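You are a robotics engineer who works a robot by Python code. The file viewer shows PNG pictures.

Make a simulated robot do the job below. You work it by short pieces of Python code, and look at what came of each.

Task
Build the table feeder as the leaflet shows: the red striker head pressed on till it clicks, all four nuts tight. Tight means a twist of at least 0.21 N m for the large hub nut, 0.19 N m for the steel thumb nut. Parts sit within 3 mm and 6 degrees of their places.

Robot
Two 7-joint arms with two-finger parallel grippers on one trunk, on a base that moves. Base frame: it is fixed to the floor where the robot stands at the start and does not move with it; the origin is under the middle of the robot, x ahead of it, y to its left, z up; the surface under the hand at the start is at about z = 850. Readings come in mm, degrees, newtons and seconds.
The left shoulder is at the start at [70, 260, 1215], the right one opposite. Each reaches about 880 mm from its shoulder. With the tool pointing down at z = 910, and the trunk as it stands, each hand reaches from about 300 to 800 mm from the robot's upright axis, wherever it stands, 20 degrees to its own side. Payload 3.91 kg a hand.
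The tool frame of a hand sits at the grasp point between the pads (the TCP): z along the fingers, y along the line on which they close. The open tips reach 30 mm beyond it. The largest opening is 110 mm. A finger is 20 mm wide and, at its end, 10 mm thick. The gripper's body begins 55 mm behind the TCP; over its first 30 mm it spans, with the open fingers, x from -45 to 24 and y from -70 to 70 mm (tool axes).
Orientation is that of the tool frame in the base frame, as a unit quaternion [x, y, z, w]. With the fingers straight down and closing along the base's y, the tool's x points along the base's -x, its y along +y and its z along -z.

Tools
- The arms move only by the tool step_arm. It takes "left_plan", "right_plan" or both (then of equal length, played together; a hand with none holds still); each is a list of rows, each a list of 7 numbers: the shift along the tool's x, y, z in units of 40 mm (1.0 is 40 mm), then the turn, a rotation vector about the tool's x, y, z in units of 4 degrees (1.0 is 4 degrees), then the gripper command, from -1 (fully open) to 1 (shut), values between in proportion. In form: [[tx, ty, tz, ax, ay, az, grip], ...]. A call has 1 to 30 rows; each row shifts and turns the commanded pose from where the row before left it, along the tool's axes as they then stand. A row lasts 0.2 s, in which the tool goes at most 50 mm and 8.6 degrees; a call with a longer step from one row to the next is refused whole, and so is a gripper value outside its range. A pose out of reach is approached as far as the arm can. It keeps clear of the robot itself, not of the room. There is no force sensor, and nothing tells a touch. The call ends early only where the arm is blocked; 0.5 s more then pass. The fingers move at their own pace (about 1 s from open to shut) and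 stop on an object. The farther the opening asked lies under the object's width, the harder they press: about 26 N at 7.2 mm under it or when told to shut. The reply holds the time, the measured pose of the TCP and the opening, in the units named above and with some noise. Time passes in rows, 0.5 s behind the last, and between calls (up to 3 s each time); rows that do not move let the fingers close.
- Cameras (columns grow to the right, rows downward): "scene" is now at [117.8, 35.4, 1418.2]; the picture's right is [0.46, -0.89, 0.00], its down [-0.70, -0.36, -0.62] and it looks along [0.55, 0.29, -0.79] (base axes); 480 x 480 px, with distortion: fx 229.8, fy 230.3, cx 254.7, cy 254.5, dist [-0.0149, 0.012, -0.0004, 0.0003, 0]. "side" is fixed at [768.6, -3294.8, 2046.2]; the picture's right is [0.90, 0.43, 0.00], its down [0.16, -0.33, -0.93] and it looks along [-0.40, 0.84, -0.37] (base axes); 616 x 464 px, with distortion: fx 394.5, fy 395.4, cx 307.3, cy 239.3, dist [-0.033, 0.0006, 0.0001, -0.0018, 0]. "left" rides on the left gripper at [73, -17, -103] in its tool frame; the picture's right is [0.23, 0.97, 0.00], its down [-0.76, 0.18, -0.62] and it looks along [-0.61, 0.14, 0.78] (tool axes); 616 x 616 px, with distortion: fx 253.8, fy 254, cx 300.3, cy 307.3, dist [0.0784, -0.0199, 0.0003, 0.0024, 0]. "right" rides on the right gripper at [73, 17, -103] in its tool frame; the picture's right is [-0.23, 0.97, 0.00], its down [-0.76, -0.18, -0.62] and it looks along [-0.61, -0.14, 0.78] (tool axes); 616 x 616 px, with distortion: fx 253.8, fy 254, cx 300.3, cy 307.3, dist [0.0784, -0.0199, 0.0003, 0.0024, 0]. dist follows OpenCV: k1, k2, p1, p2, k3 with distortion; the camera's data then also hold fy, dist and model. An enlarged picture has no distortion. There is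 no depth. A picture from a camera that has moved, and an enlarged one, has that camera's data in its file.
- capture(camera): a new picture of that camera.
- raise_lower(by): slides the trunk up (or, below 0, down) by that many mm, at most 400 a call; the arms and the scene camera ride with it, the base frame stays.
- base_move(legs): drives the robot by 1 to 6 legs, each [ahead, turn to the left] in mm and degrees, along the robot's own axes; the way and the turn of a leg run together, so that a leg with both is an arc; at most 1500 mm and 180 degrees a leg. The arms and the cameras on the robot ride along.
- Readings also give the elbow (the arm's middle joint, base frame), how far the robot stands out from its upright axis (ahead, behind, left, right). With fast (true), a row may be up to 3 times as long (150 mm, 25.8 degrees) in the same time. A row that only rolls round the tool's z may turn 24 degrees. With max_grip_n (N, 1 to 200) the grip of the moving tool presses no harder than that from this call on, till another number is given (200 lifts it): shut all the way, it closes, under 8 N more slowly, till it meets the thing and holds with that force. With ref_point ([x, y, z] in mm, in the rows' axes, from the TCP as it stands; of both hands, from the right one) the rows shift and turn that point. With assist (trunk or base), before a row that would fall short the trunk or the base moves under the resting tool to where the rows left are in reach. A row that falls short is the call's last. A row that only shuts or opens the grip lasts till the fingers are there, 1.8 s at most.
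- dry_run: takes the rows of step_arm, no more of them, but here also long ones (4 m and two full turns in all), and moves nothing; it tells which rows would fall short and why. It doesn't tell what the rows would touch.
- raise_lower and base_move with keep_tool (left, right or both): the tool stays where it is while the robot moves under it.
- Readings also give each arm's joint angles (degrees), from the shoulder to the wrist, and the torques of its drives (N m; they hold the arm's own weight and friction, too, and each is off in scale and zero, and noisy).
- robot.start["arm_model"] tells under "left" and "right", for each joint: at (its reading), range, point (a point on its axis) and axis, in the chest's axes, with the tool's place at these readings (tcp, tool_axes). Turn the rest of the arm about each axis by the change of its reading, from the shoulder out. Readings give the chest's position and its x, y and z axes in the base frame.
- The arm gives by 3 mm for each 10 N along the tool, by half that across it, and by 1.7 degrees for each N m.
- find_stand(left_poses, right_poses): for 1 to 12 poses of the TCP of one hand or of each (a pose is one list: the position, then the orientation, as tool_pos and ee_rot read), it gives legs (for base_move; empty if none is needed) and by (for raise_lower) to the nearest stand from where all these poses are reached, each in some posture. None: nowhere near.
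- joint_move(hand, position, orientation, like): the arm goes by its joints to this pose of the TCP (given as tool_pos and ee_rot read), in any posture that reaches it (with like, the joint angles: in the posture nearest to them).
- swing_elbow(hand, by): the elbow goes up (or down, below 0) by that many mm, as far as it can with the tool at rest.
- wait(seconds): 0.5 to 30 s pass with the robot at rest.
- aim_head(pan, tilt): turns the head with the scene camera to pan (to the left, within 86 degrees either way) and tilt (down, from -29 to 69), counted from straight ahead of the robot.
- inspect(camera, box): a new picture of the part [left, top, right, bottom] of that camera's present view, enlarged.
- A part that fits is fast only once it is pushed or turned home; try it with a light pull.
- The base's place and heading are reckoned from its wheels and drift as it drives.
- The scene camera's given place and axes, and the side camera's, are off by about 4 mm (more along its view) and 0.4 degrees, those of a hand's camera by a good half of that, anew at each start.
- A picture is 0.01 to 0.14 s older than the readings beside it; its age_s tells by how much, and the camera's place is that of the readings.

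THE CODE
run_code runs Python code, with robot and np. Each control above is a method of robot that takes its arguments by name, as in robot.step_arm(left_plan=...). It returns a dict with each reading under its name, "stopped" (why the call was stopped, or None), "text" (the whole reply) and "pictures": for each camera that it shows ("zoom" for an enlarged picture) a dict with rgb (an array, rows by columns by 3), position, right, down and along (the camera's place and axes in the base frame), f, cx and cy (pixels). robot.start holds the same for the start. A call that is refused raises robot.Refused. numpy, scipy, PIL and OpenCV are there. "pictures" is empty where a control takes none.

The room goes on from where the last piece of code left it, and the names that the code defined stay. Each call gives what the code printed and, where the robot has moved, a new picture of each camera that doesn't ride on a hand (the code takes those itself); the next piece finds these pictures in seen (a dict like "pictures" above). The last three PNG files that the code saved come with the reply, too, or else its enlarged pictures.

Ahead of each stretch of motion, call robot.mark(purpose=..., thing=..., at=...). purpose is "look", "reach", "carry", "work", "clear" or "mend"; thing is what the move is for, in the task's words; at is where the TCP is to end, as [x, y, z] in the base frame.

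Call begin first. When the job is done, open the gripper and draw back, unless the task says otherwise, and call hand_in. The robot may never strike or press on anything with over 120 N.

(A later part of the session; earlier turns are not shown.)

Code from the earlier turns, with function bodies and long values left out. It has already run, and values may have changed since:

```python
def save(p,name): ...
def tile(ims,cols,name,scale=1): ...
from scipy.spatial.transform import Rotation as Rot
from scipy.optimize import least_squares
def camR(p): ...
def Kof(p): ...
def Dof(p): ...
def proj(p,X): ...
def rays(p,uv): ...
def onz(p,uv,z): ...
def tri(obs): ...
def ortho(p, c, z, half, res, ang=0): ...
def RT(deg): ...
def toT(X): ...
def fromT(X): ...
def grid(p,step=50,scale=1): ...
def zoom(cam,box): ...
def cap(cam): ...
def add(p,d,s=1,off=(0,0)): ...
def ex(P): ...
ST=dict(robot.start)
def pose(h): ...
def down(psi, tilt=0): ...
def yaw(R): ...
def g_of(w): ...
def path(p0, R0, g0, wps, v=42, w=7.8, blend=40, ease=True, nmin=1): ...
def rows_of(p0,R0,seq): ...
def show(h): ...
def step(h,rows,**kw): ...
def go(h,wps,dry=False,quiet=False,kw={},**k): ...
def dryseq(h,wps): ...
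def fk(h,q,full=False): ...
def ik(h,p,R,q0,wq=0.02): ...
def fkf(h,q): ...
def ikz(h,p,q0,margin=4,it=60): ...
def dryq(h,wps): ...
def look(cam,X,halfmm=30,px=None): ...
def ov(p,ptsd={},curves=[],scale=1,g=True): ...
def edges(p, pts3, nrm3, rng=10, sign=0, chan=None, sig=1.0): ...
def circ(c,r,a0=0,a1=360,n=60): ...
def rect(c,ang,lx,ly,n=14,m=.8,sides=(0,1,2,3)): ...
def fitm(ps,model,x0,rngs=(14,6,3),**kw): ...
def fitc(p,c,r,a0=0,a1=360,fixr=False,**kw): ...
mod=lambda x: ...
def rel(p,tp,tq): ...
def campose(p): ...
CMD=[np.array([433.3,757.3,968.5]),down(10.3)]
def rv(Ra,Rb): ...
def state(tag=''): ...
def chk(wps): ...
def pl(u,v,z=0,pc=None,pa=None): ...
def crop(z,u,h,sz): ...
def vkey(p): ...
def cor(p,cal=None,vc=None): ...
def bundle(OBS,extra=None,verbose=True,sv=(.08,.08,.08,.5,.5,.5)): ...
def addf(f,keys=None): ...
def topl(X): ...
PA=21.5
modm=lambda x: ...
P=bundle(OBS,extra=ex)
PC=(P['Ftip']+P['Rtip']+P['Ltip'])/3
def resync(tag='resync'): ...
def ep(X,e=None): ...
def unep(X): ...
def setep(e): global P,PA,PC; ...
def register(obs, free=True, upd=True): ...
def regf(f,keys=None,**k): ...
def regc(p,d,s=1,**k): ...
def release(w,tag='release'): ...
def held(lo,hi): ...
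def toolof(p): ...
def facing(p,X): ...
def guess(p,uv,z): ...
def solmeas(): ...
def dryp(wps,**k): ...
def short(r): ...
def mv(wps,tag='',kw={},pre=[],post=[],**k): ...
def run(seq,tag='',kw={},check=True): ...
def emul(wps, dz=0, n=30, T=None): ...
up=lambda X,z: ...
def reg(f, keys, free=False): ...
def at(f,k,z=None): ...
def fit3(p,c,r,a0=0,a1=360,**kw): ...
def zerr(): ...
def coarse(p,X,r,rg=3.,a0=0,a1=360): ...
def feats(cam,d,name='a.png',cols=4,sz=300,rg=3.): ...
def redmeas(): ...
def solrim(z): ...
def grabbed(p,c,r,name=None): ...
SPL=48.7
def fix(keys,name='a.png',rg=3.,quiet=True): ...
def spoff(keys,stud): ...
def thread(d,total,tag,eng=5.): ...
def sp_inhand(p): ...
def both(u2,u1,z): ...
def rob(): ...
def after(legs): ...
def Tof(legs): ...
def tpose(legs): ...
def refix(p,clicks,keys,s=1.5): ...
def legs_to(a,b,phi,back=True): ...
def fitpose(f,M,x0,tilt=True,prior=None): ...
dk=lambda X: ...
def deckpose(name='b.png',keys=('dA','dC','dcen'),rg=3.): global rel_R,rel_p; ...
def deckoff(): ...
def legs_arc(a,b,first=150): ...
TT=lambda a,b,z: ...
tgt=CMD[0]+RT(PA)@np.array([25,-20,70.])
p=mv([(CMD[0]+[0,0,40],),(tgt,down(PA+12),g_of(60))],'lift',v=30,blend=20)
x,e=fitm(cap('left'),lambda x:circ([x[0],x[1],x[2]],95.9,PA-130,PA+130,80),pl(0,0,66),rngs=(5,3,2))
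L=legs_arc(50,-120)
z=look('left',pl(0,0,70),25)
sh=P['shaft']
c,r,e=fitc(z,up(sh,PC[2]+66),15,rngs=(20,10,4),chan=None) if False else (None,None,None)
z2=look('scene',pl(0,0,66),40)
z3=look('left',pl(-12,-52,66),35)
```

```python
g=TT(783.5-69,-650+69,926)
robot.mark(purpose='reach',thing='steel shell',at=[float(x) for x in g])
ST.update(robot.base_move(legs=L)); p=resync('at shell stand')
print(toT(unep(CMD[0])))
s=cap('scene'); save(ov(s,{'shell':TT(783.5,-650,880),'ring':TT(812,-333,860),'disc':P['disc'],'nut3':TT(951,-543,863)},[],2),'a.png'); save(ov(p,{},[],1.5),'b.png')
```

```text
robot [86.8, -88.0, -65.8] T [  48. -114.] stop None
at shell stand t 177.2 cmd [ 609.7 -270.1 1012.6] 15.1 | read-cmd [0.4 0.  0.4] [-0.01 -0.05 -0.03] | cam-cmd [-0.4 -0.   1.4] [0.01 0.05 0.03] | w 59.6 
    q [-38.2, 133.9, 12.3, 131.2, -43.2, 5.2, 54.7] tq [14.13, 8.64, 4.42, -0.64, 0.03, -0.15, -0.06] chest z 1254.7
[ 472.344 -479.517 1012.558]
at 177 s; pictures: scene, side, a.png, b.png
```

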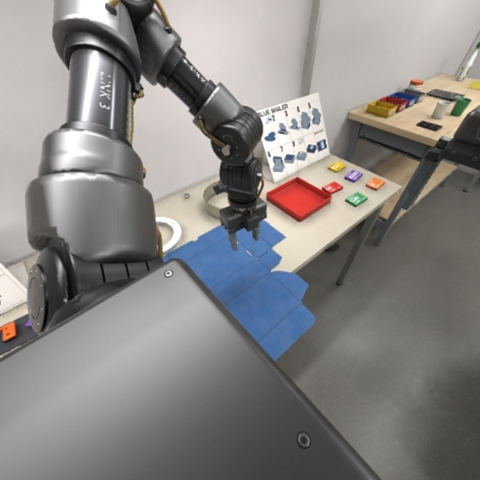

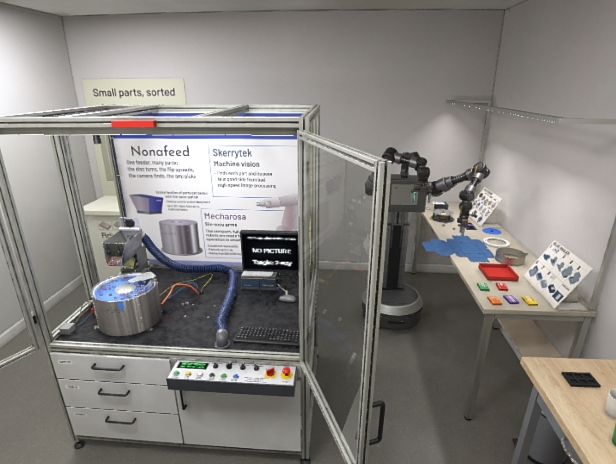

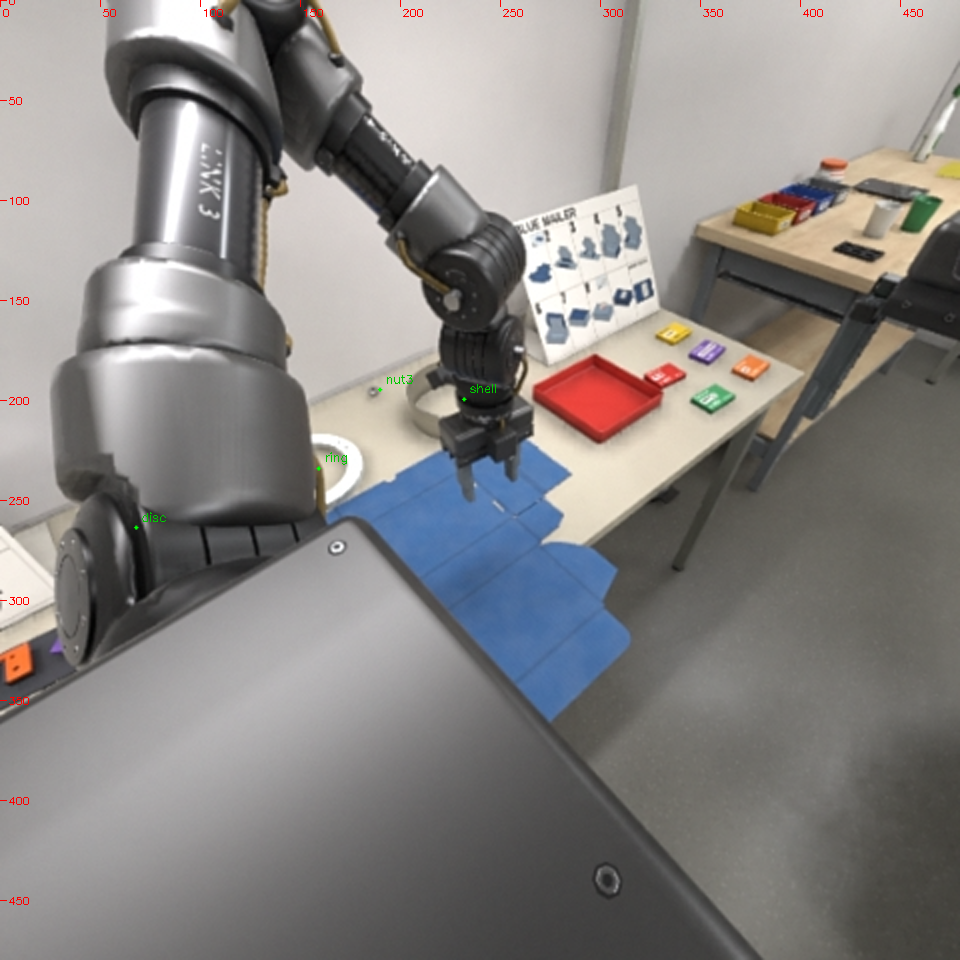

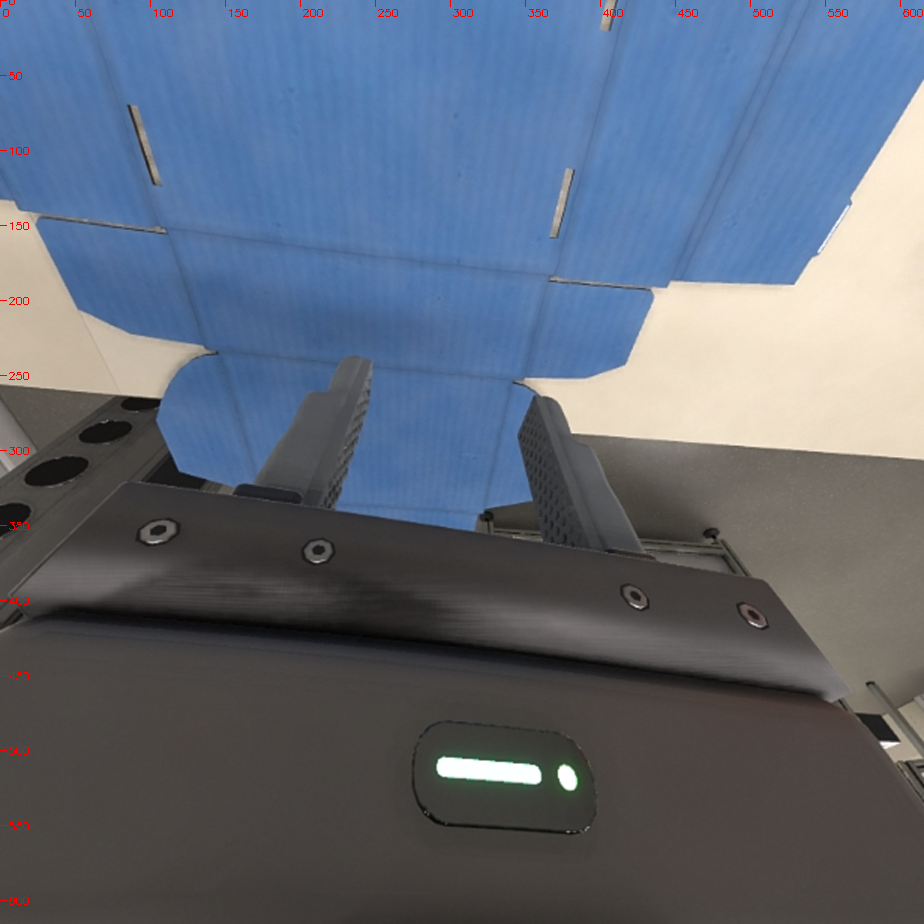

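```python
z=look('scene',TT(951,-543,863),30); save(ov(z,{'n':TT(951,-543,863)},[],1),'b.png')
g=TT(783.5-69,-650+69+12,978)
robot.mark(purpose='reach',thing='steel shell',at=[float(x) for x in g])
p=mv([(up(g,1000)-RT(PA)@np.array([60,-25,0]),down(PA+35)),(g,down(PA+45),g_of(36))],'shell hover',blend=60)
save(ov(p,{},[circ(TT(783.5,-650,911),98,n=40)[0]],1.5),'a.png')
```

```text
shell hover t 179.4 cmd [ 867.8 -262.5  978. ] 66.9 | read-cmd [0.8 0.7 0.1] [-0.1  -0.06 -0.14] | cam-cmd [ 0.3 -0.7  0.9] [-0.03  0.   -0.15] | w 36.1 
    q [-53.8, 126.4, 8.5, 76.5, -43.2, 30.7, 63.9] tq [17.25, 10.18, 3.76, -3.11, -0.03, -0.03, -0.03] chest z 1253.9
at 179 s; pictures: scene, side, b.png, a.png
```

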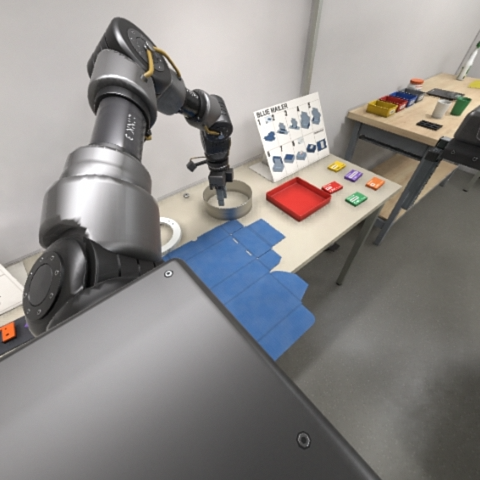

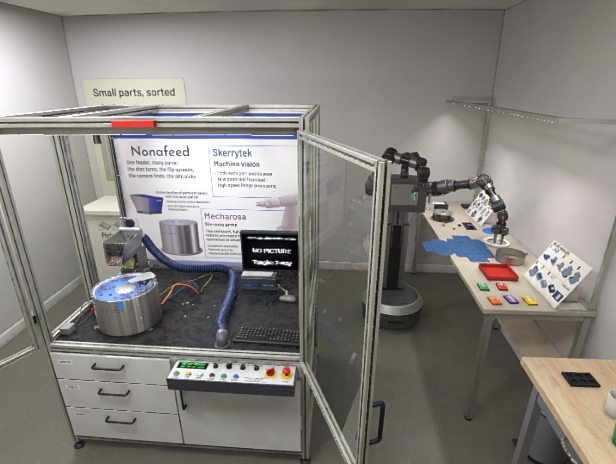

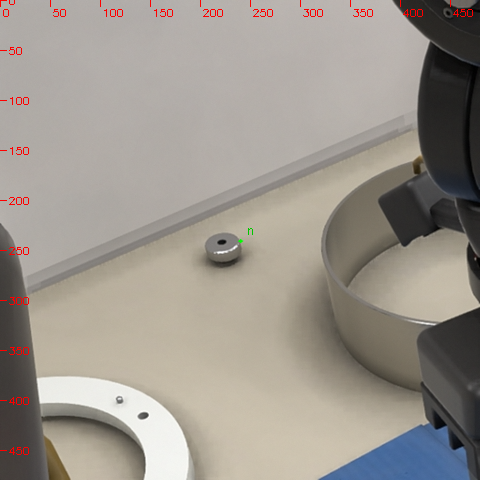

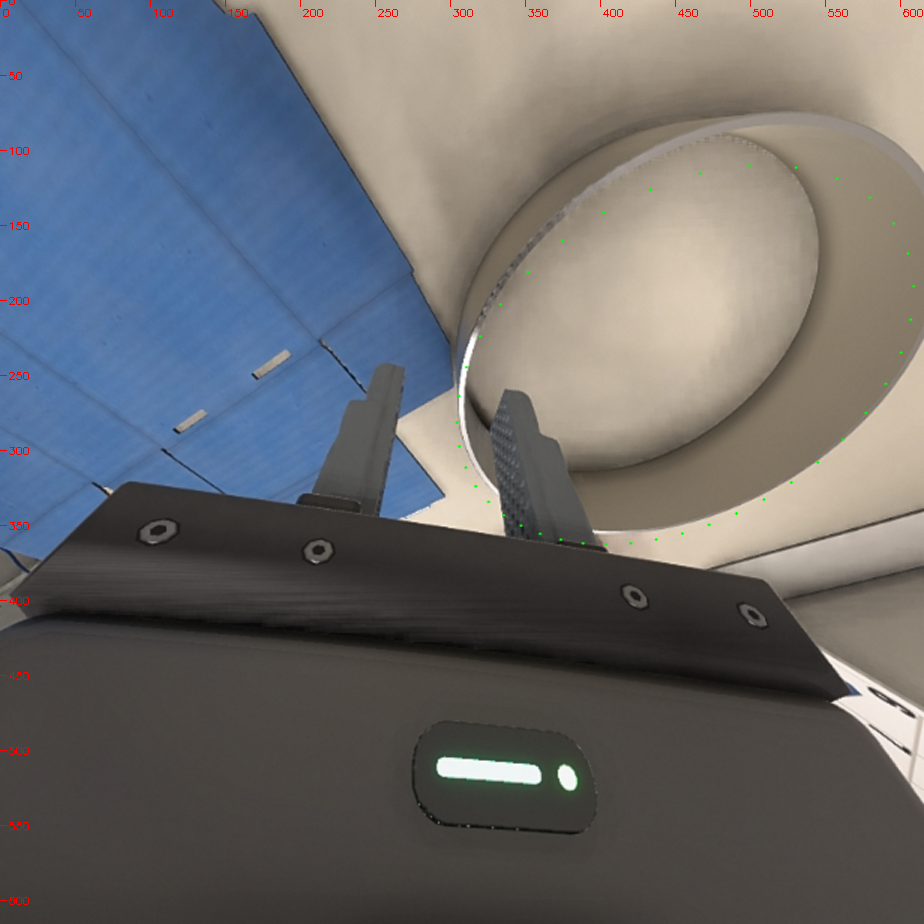

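```python
p=cap('left')
def circ_from(pts):
    s=least_squares(lambda x:np.linalg.norm(pts[:,:2]-x[:2],axis=1)-x[2],[*pts[:,:2].mean(0),90]); return s.x,s.fun
top=onz(cor(p),np.array([(462,400),(530,255),(650,160),(810,117),(900,150),(820,457),(640,531)])/1.5,911); print(circ_from(top))
bot=onz(cor(p),np.array([(740,138),(800,185),(818,255),(790,345),(700,432),(600,470),(480,412)])/1.5,850.6); xb,r_=circ_from(bot); print(xb,r_)
zz=zoom('left',[290,50,615,375])
cb,rb,e=fitc(zz,np.r_[xb[:2],850.6],xb[2],yaw(CMD[1])-180,yaw(CMD[1])-20,rngs=(6,4,3)); print('bottom inner',cb,rb,e)
x,e=fitm(zz,lambda x:circ([x[0],x[1],x[2]],x[3],0,360,120),[cb[0],cb[1],911,99],rngs=(12,6,3)); print(x,e)
save(ov(zz,{},[circ(cb,rb,n=60)[0],circ(x[:3],x[3],n=60)[0]],1.7,False),'a.png')
```

```text
(array([ 967.429, -301.393,   97.711]), array([ 0.93 , -1.067, -0.804,  0.73 ,  0.677, -0.607,  0.142]))
[ 967.206 -300.826   95.393] [ 0.438 -0.1   -0.037  0.353 -1.687  1.825 -0.793]
bottom inner [ 966.148 -300.889  850.6  ] 96.44515339524946 (0.0, 57)
[ 2468.934 -2202.399 -1978.835  1798.948] (0.76, 75)
at 179 s; pictures: a.png
```

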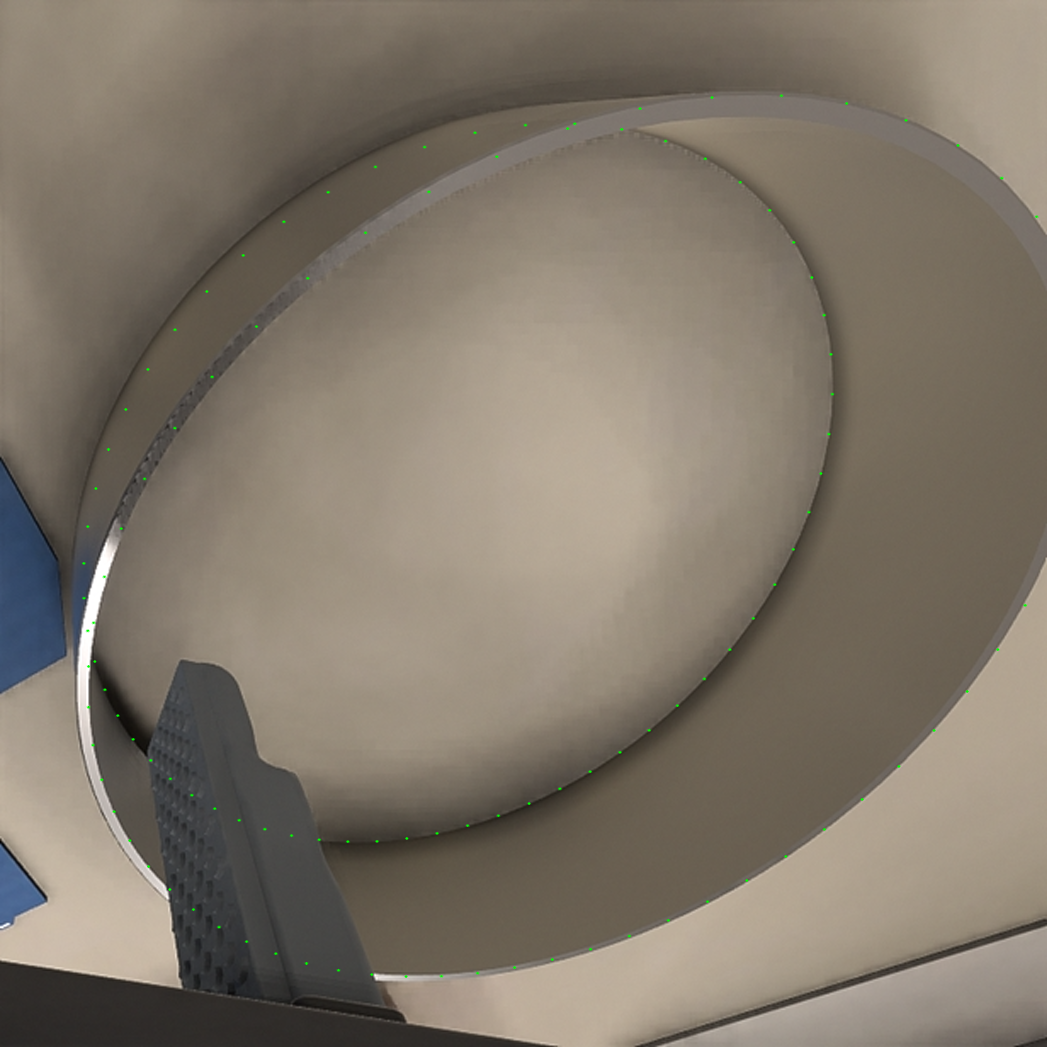

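```python
for r0 in (96.45,99.4):
  for z0 in (910.,911.5):
    x,e=fitm(zz,lambda x:circ([cb[0],cb[1],x[0]],x[1],0,360,150),[z0,r0],rngs=(4,3,2)); print(r0,z0,x,e)
co,ro,e=fitc(zz,cb,99.4,yaw(CMD[1])+5,yaw(CMD[1])+75,rngs=(5,3),fixr=True); print(co,e)
x,e=fitm(zz,lambda x:circ(cb,x[0],yaw(CMD[1])+5,yaw(CMD[1])+75),[99.4],rngs=(5,3)); print(x,e)
save(ov(zz,{},[circ(up(cb,911),96.45,n=90)[0],circ(up(cb,911),99.4,n=90)[0]],1.7,False),'a.png')
```

```text
96.45 910.0 [911.067  96.525] (0.25, 101)
96.45 911.5 [912.718  96.833] (0.28, 77)
99.4 910.0 [911.035  99.123] (0.17, 95)
99.4 911.5 [911.028  99.127] (0.21, 95)
[ 965.598 -301.115  850.6  ] (0.56, 50)
[99.317] (0.77, 57)
at 179 s; pictures: a.png
```

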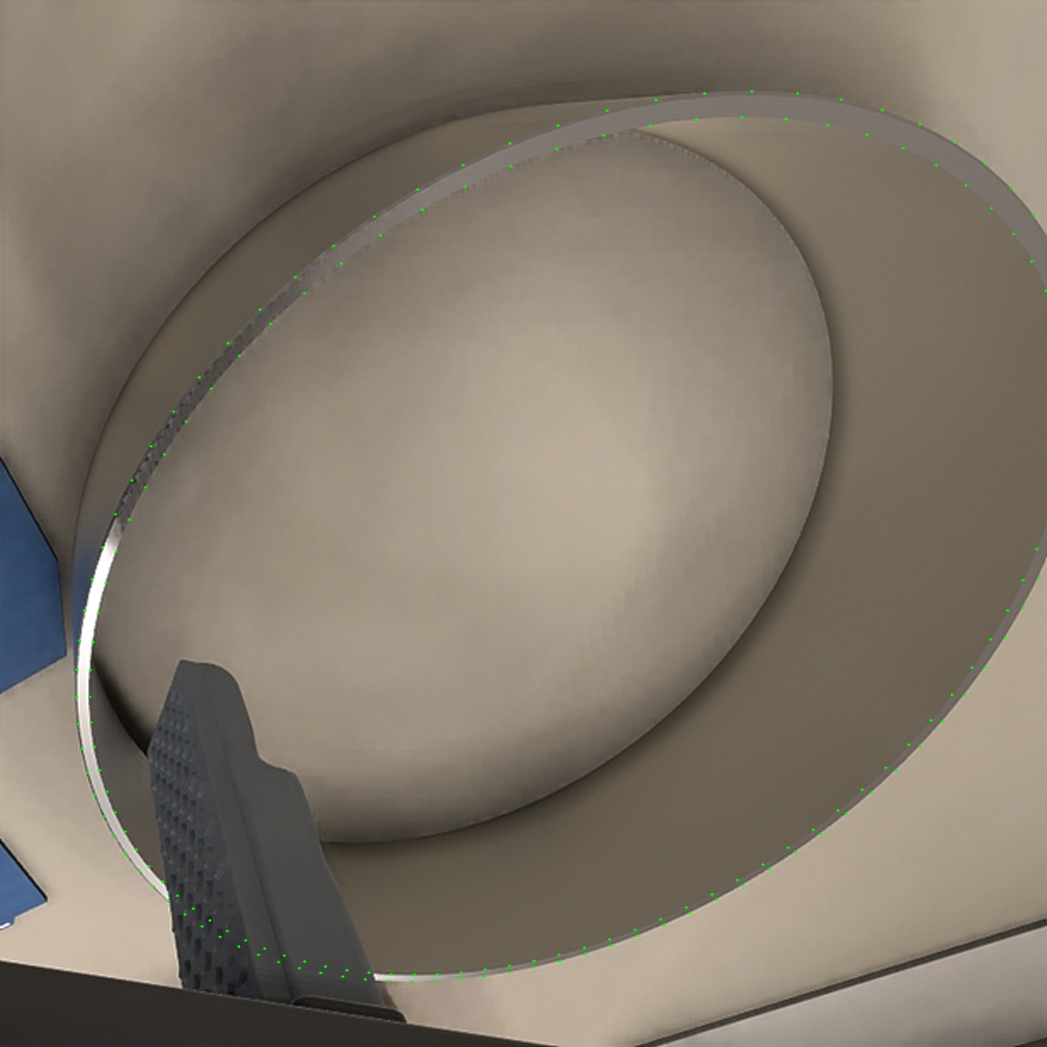

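```python
SC=cb.copy(); SH=60.4; RI,RO=96.5,99.13
tp,tR=toolof(zz)
Rg=CMD[1]; ya=np.radians(yaw(Rg)+90)
g=up(SC,850.6+SH-18+30-0.8)+97.55*np.array([np.cos(ya),np.sin(ya),0])
off=(tp-CMD[0])*[1,1,0]; print(off)
g=g-off
robot.mark(purpose='reach',thing='steel shell',at=[float(x) for x in g])
p=mv([(up(g,950),None,g_of(26)),(g,None,g_of(20))],'shell down',v=20,blend=15)
def shellfit(c0,R0=None,tilt=False,name='a.png',rngs=(10,5,3,2),box=(250,20,615,385)):
    zz=zoom('left',box); tp,tR=toolof(zz); y0=yaw(tR)
    def Rof(x): return Rot.from_rotvec(np.radians([x[3],x[4],0])) if tilt else Rot.identity()
    def model(x):
        A=[circ([0,0,0],RI,y0-215,y0+10,70),circ([0,0,SH],RO,y0-215,y0+75,70),circ([0,0,SH],RI,y0-215,y0+75,70)]
        R=Rof(x); return x[:3]+R.apply(np.vstack([a[0] for a in A])),R.apply(np.vstack([a[1] for a in A]))
    x0=np.r_[c0,np.degrees(R0.as_rotvec()[:2]) if R0 is not None else [0,0]]
    x,e=fitm(zz,model,x0 if tilt else x0[:3],rngs=rngs)
    R=Rof(x); print('shell',np.round(x,2),e,'in tool',np.round(tR.inv().apply(x[:3]-tp),2),'axis in tool',np.round(np.degrees(tR.inv().apply(R.apply([0,0,1.]))[:2]),2))
    if name: save(ov(zz,{},[model(x)[0]],1.5,False),name)
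    return x[:3],R,tp,tR
c,R,tp,tR=shellfit(SC,rngs=(5,3,2))
```

```text
[ 0.252 -0.674  0.   ]
shell down t 180.8 cmd [ 876.2 -261.9  922.2] 66.9 | read-cmd [ 1.1 -1.3 -0.2] [ 0.19  0.13 -0.04] | cam-cmd [ 1.4 -1.4 -0.1] [ 0.19  0.2  -0.15] | w 19.6 
    q [-64.9, 126.3, 11.9, 71.0, -37.2, 30.4, 64.9] tq [18.78, 7.51, 3.3, -3.3, -0.09, 0.03, -0.07] chest z 1253.9
shell [ 967.   -301.2   848.65] (0.25, 91) in tool [ 0.43 97.42 73.02] axis in tool [ 0.1  -0.25]
at 181 s; pictures: scene, side, a.png
```

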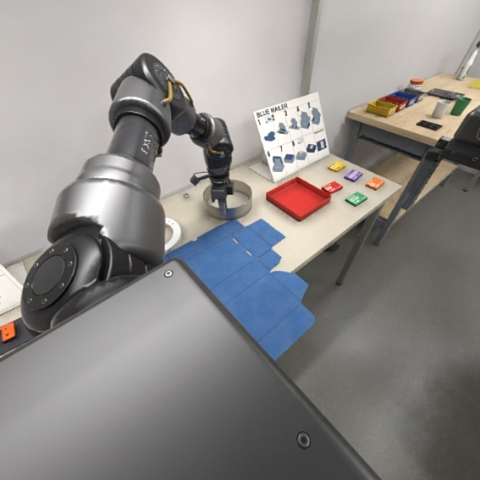

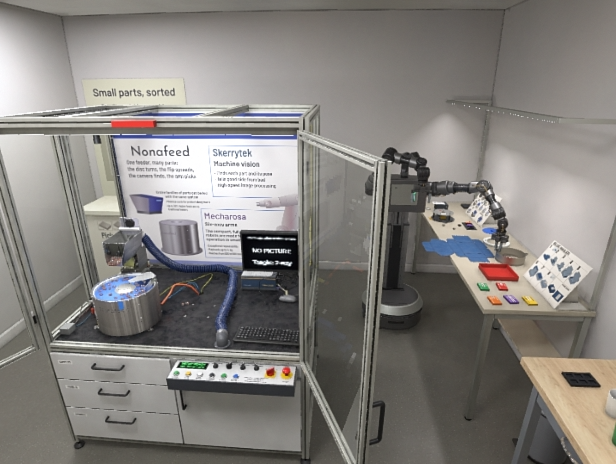

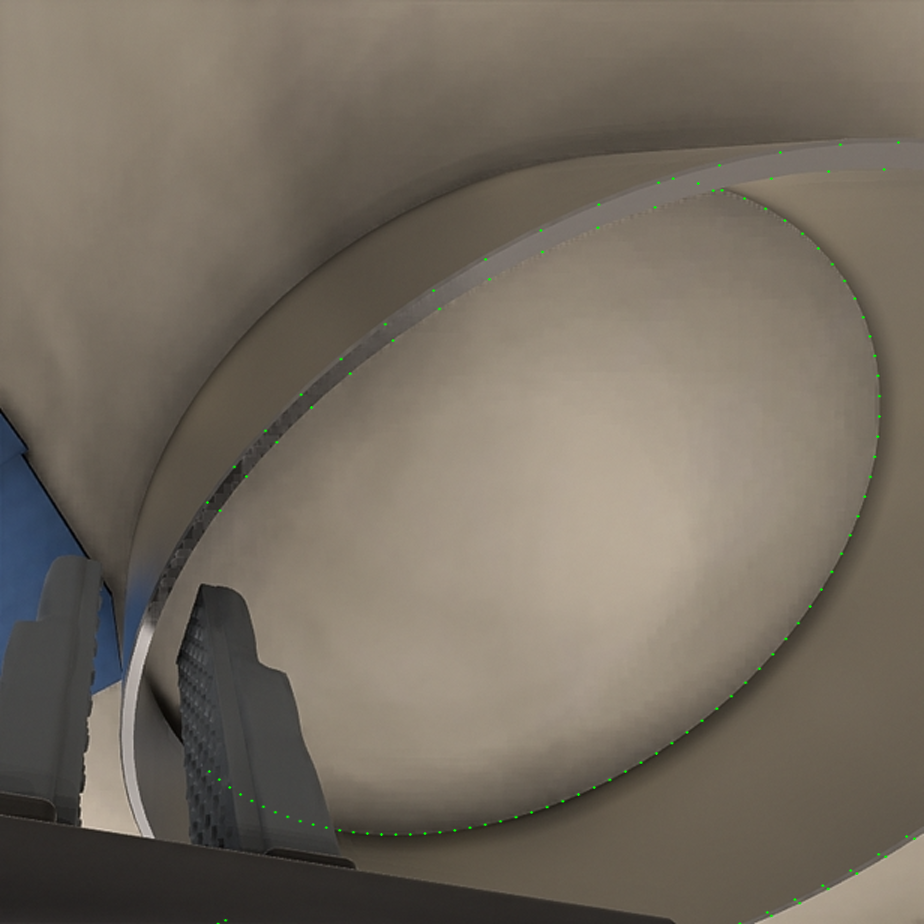

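```python
p=mv([],'shell grip',post=[1.0]); held(0.3,5)
c,R,tp,tR=shellfit(c,tilt=True,rngs=(6,3,2),name=None)
rel_p,rel_R=tR.inv().apply(c-tp),tR.inv()*R
tgt=CMD[0]+[0,0,16]
robot.mark(purpose='carry',thing='steel shell',at=[float(x) for x in pl(-49,85,170)])
p=mv([(tgt,)],'shell lift',v=7)
tp,tR=toolof(p)
z=look('scene',SC+[0,0,40],130); save(z['rgb'],'b.png'); save(p['rgb'],'c.png')
c,R,tp,tR=shellfit(tp+tR.apply(rel_p),tR*rel_R,tilt=True,rngs=(14,8,4,3,2))
```

```text
shell grip t 181.5 cmd [ 876.2 -261.9  922.2] 66.9 | read-cmd [ 1.  -1.4 -0.5] [ 0.03  0.16 -0.3 ] | cam-cmd [-0.4 -0.8  0.2] [-0.02  0.24 -0.35] | w 2.6 
    q [-64.9, 126.3, 11.9, 71.2, -37.1, 30.2, 64.8] tq [18.52, 8.13, 2.73, -4.47, -0.36, 0.03, -0.01] chest z 1253.8
shell [ 967.19 -300.1   849.49    0.41    0.65] (0.23, 74) in tool [ 2.23 99.04 72.53] axis in tool [-0.23  0.55]
shell lift t 182.7 cmd [ 876.2 -261.9  938.2] 66.9 | read-cmd [ 0.9 -0.6 -1.3] [ 0.16  0.38 -0.04] | cam-cmd [ 0.1 -1.7  0.8] [ 0.2   0.3  -0.13] | w 2.2 
    q [-62.1, 126.5, 10.9, 71.9, -38.9, 31.1, 64.4] tq [19.28, 8.66, 3.2, -4.68, -0.11, -0.13, -0.15] chest z 1253.2
shell [ 967.06 -299.47  865.1     1.07    1.13] (0.21, 76) in tool [ 2.83 98.   73.31] axis in tool [-0.47  1.1 ]
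at 183 s; pictures: scene, side, b.png, c.png, a.png
```

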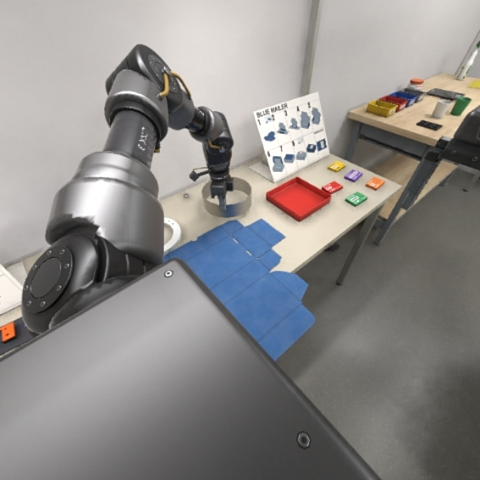

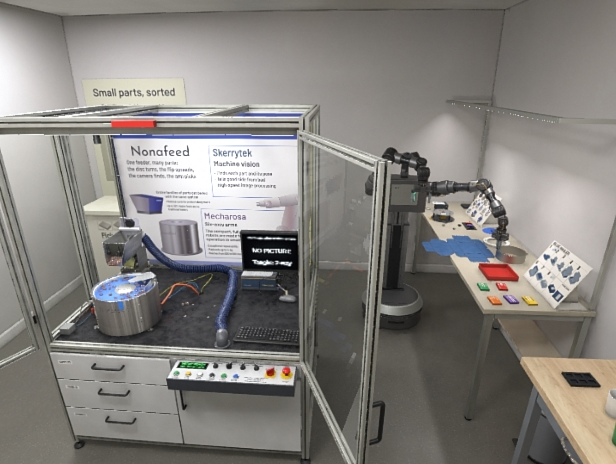

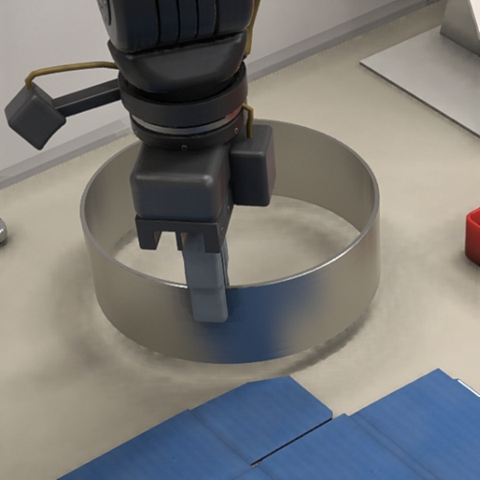

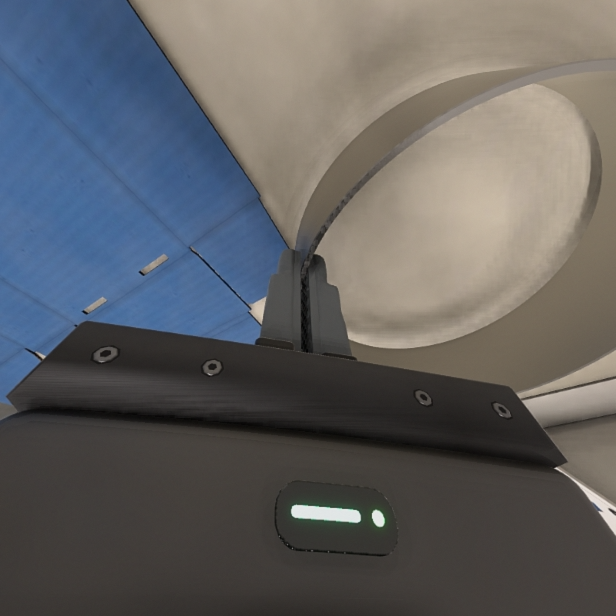

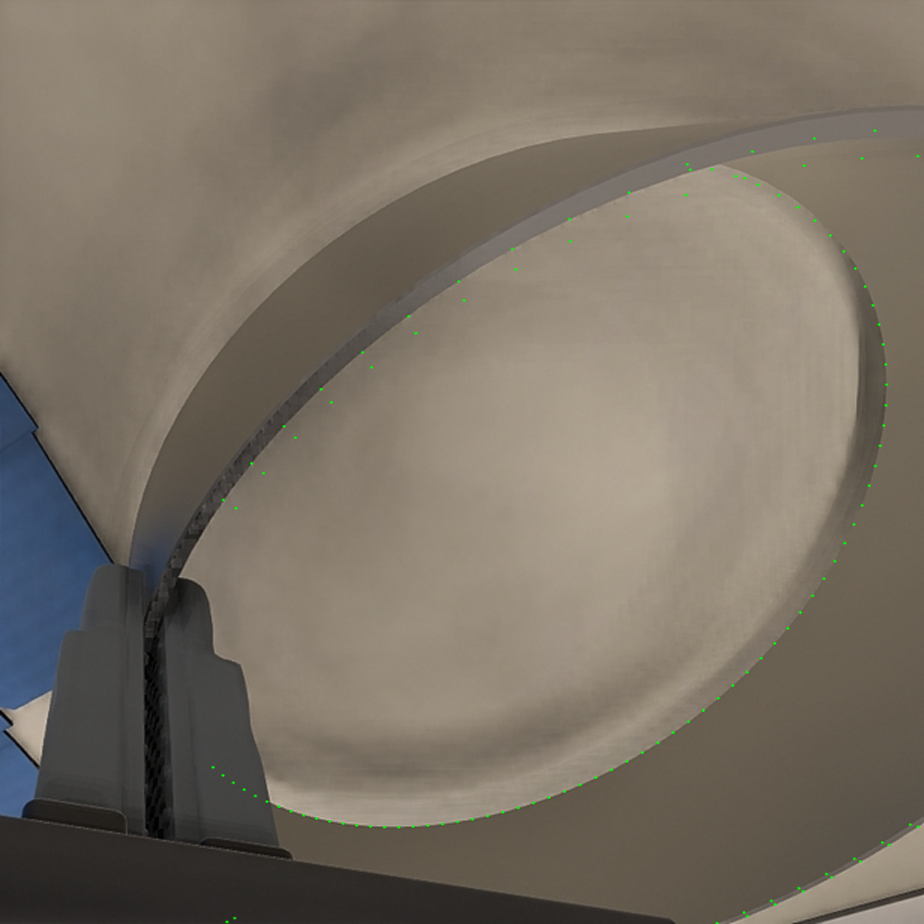

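```python
def shellmodel(y0,x,n=1):
    A=[circ([0,0,0],RI,y0-205,y0-25,60),circ([0,0,0],RO,y0+20,y0+70,20),circ([0,0,SH],RO,y0-205,y0-140,20),circ([0,0,SH],RO,y0-25,y0+78,45),circ([0,0,SH],RI,y0-25,y0+78,45)]
    R=Rot.from_rotvec(np.radians([x[3],x[4],0])); return x[:3]+R.apply(np.vstack([a[0] for a in A])),R.apply(np.vstack([a[1] for a in A]))
def shellfit(rel_p,rel_R,name='a.png',dxs=(0,),box=(250,10,615,375)):
    zz=zoom('left',box); tp,tR=toolof(zz); y0=yaw(tR); best=None
    for dx in dxs:
        c0=tp+tR.apply(rel_p+[dx,0,0]); ax=(tR*rel_R).apply([0,0,1.]); x0=np.r_[c0,np.degrees([-ax[1],ax[0]])]
        x,e=fitm(zz,lambda x:shellmodel(y0,x),x0,rngs=(7,4,3,2))
        if len(dxs)>1: print(dx,np.round(x,2),e)
        if best is None or e[1]>best[1][1]: best=(x,e)
    x,e=best; R=Rot.from_rotvec(np.radians([x[3],x[4],0]))
    print('shell',np.round(x,2),e,'in tool',np.round(tR.inv().apply(x[:3]-tp),2),'axis in tool',np.round(np.degrees(tR.inv().apply(R.apply([0,0,1.]))[:2]),2))
    if name: save(ov(zz,{},[shellmodel(y0,x)[0]],1.5,False),name)
    return tR.inv().apply(x[:3]-tp),tR.inv()*R
rel_p,rel_R=shellfit(np.array([2,97.4,73.]),tR.inv(),dxs=(-2,0,1,2,3,4,5))
```

```text
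-2 [ 964.17 -298.95  866.52    1.71    0.22] (0.37, 73)
0 [ 966.01 -297.86  865.59    0.58    0.9 ] (0.26, 120)
1 [ 966.01 -297.86  865.59    0.58    0.9 ] (0.27, 120)
2 [ 966.02 -297.87  865.58    0.57    0.9 ] (0.25, 120)
3 [ 966.02 -297.86  865.59    0.58    0.9 ] (0.26, 120)
4 [ 968.08 -297.12  863.8    -0.84    1.18] (0.36, 81)
5 [ 968.03 -297.1   863.89   -0.82    1.21] (0.4, 82)
shell [ 966.01 -297.86  865.59    0.58    0.9 ] (0.26, 120) in tool [ 3.89 96.39 72.83] axis in tool [-0.11  0.7 ]
at 183 s; pictures: a.png
```

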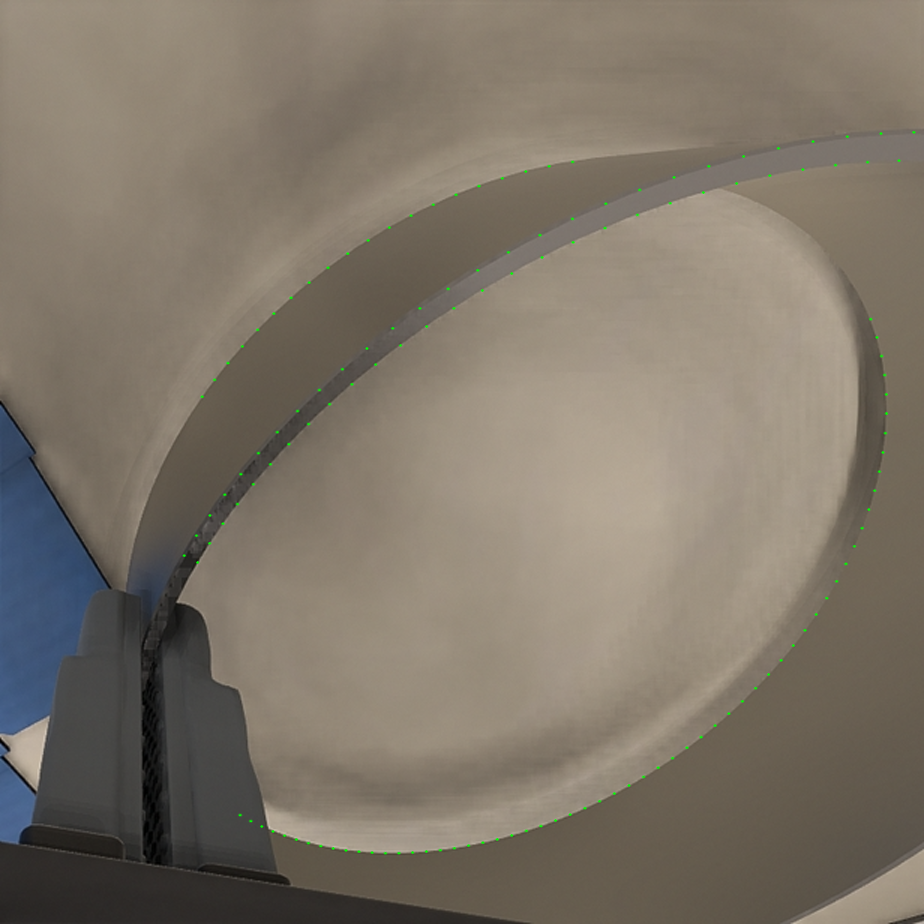

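```python
p0_,h0_=rob(); turn=(-46+PA)-h0_; L=[[0,float(turn)]]; print(L,tpose(L)); T=Tof(L)
def hold_R(psi):
    R=down(psi); ax=(R*rel_R).apply([0,0,1.]); return Rot.from_rotvec(np.cross(ax,[0,0,1.]))*R
Rg=hold_R(PA+30); g=pl(0,0,116)-Rg.apply(rel_p); print(topl(g))
g1,R1=T(g,Rg)
wps=[(up(CMD[0],1000)+(g1-CMD[0])*[.04,.04,0],),(up(CMD[0],1040)+(g1-CMD[0])*[.25,.25,0],down(yaw(CMD[1])-12)),(g1,R1)]
print(emul(wps+[(g1-[0,0,95],R1)]))
robot.mark(purpose='carry',thing='steel shell',at=[float(x) for x in g])
p=mv(wps,'shell carry',v=34,w=6,blend=50)
rel_p,rel_R=shellfit(rel_p,rel_R,dxs=(-1,0,1))
```

```text
[[0, 41.78210772787172]] (array([  56., -115.]), np.float64(-46.0), 'shoulder', array([291.,  15.]))
[-51.886  82.363 187.657]
ok
shell carry t 187.6 cmd [ 637.   212.4 1038.3] 10.1 | read-cmd [ 0.8 -1.7  2.3] [ 0.15 -0.15  0.23] | cam-cmd [ 1.  -1.9  0.8] [ 0.28 -0.14  0.11] | w 2.4 
    q [32.3, 146.5, -106.8, 122.6, -22.6, 15.8, -35.0] tq [-8.67, 15.11, 3.17, -2.43, 0.02, 0.19, -0.05] chest z 1253.7
-1 [659.12 115.87 966.91   0.36  -0.14] (0.25, 130)
0 [659.13 115.87 966.92   0.37  -0.14] (0.26, 130)
1 [659.13 115.85 966.9    0.36  -0.14] (0.23, 130)
shell [659.12 115.87 966.91   0.36  -0.14] (0.25, 130) in tool [ 3.94 96.31 72.99] axis in tool [-0.12  0.79]
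at 188 s; pictures: scene, side, a.png
```

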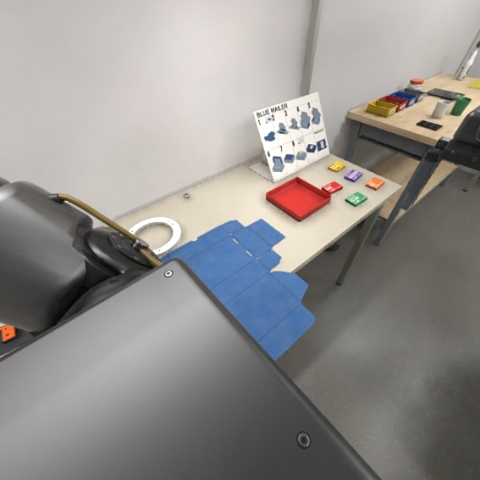

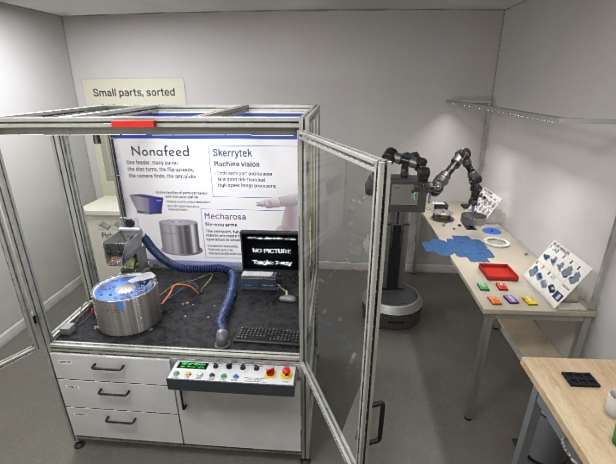

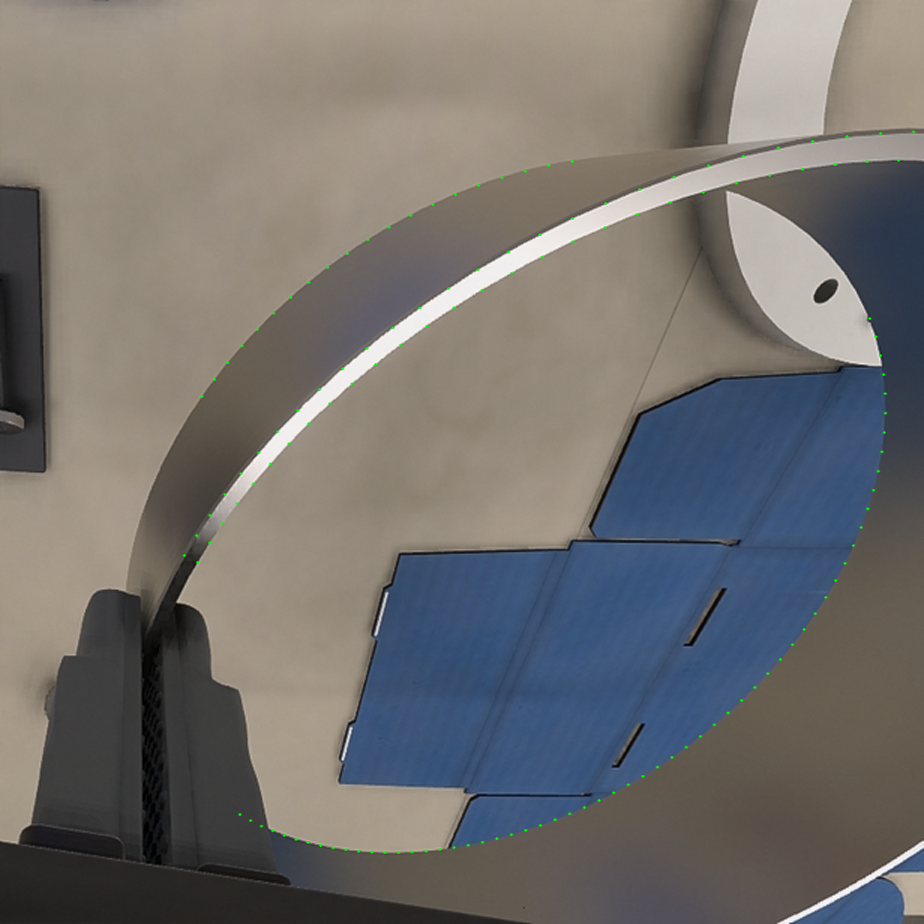

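```python
Pfull_a=cap('left'); Zw_a=look('left',P['wash'],30); Ztr_a=look('left',P['pH'],80)
robot.mark(purpose='carry',thing='steel shell',at=[float(x) for x in g])
ST.update(robot.base_move(legs=L)); p=resync('turned')
save(ov(p,{k:P[k] for k in ['shaft','hub','nut1','nut2','cone','Ltip','Rtip','Ftip','oH','pH']},[],1.5),'a.png')
tile([Pfull_a,Zw_a],2,'b.png')
```

```text
robot [84.2, -90.6, -24.8] T [  45. -115.] stop None
turned t 190.1 cmd [ 301.   500.7 1039.1] 51.7 | read-cmd [-0.5  0.6  0.2] [ 0.01 -0.04 -0.08] | cam-cmd [ 0.5 -0.6  1.6] [-0.01  0.04  0.08] | w 2.1 
    q [32.2, 146.3, -106.7, 122.5, -22.7, 16.2, -35.0] tq [-7.83, 14.65, 2.79, -2.61, 0.2, 0.19, -0.15] chest z 1253.7
at 190 s; pictures: scene, side, a.png, b.png
```

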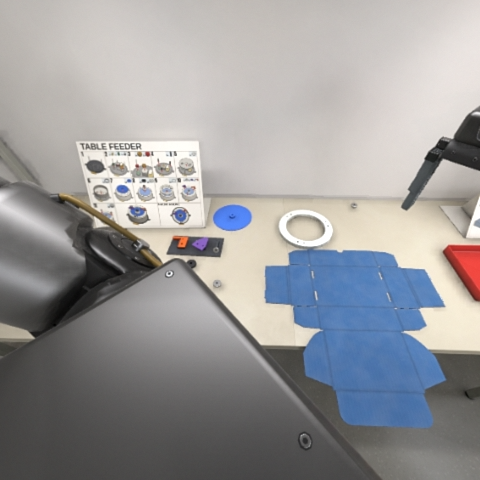

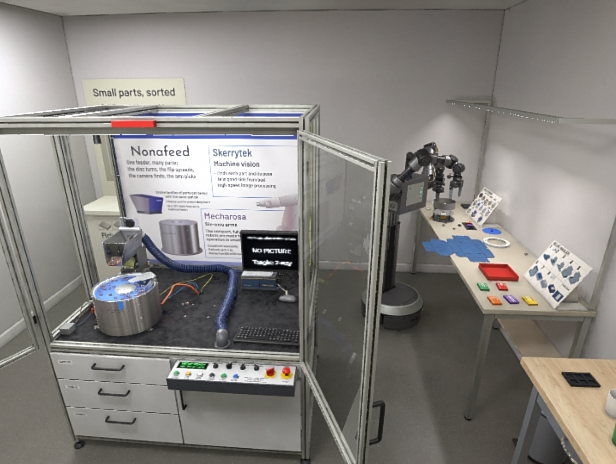

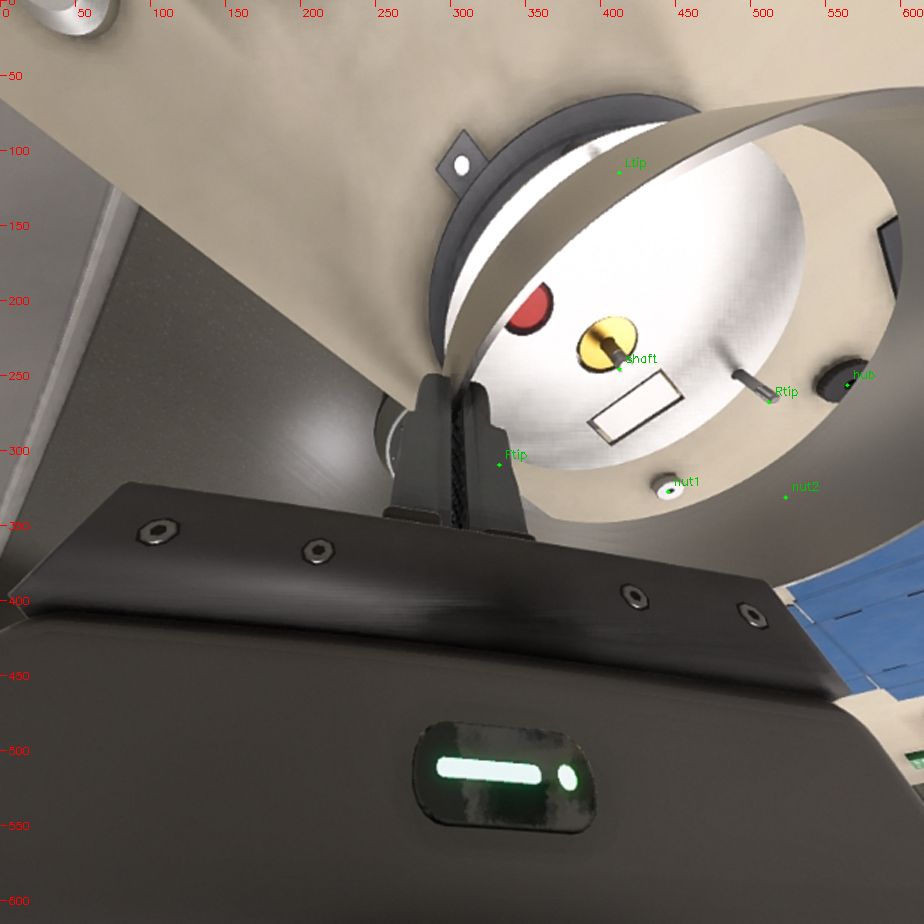

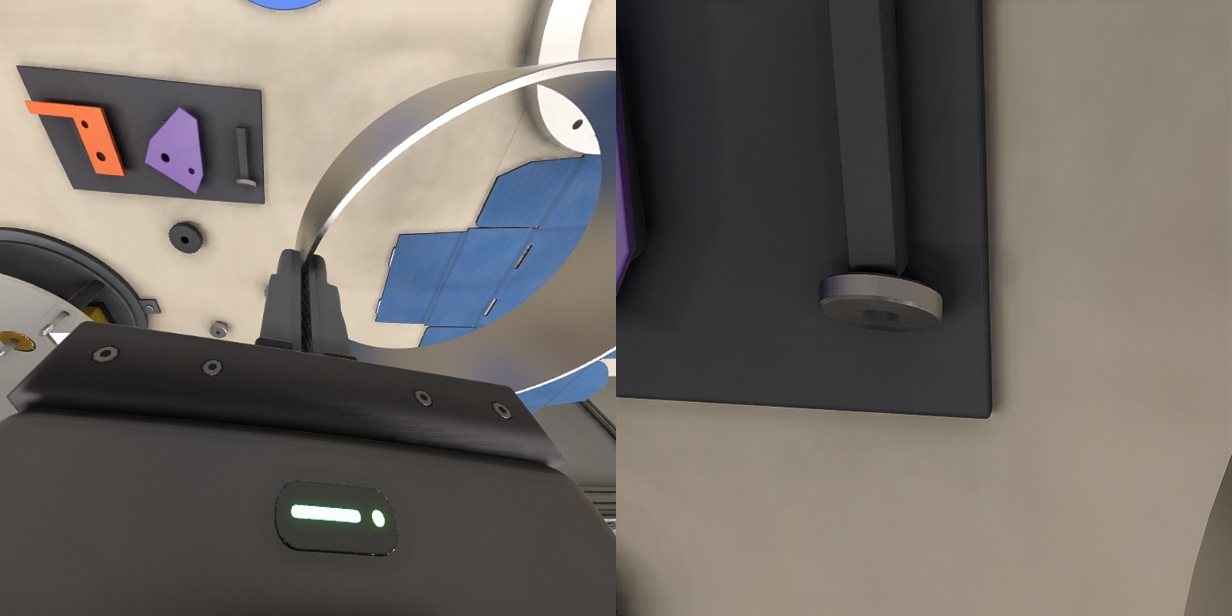

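```python
f=refix(p,{'shaft':(622,364),'Rtip':(775,398),'nut1':(670,490),'Lscrew':(461,165)},['shaft','Rtip','nut1','Lscrew'])
zz=zoom('left',(250,10,615,375))
y0=yaw(CMD[1])
def deckmodel(x,z=67.2,arcs=((-190,-40,50),(15,70,20))): 
    A=[circ([x[0],x[1],PC[2]+z if len(x)<3 else x[2]],95.9,yaw(CMD[1])+a,yaw(CMD[1])+b,n) for a,b,n in arcs]; return np.vstack([a[0] for a in A]),np.vstack([a[1] for a in A])
x,e=fitm(zz,deckmodel,pl(0,0,67.2),rngs=(6,3,2)); print('deck',topl(x),e)
rel_p,rel_R=shellfit(rel_p,rel_R,dxs=(-1,0,1),name=None)
tp,tR=toolof(zz); print('shell bottom',topl(tp+tR.apply(rel_p)))
save(ov(zz,{},[deckmodel(x)[0]],1.5,False),'b.png')
```

```text
EP [-8.    1.02  0.38] view [ 0.01 -0.   -0.   -0.   -0.    0.35] res [1.5 0.7 0.4 1. ]
['shaft', 'Rtip', 'nut1', 'Lscrew']
EP [-7.43  0.02  0.2 ] view [ 0.03 -0.02  0.   -0.    0.   -0.14] res [0.1 0.2 0.3 0.1]
deck [-0.575 -0.072 67.125] (0.01, 60)
-1 [379.92 442.96 968.46   0.06   0.42] (0.22, 106)
0 [379.91 442.96 968.47   0.07   0.42] (0.22, 106)
1 [379.91 442.96 968.47   0.07   0.42] (0.22, 106)
shell [379.92 442.96 968.46   0.06   0.42] (0.22, 106) in tool [ 4.04 96.35 72.9 ] axis in tool [-0.06  0.83]
shell bottom [ -0.139  -2.529 117.794]
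at 190 s; pictures: a.png, b.png
```

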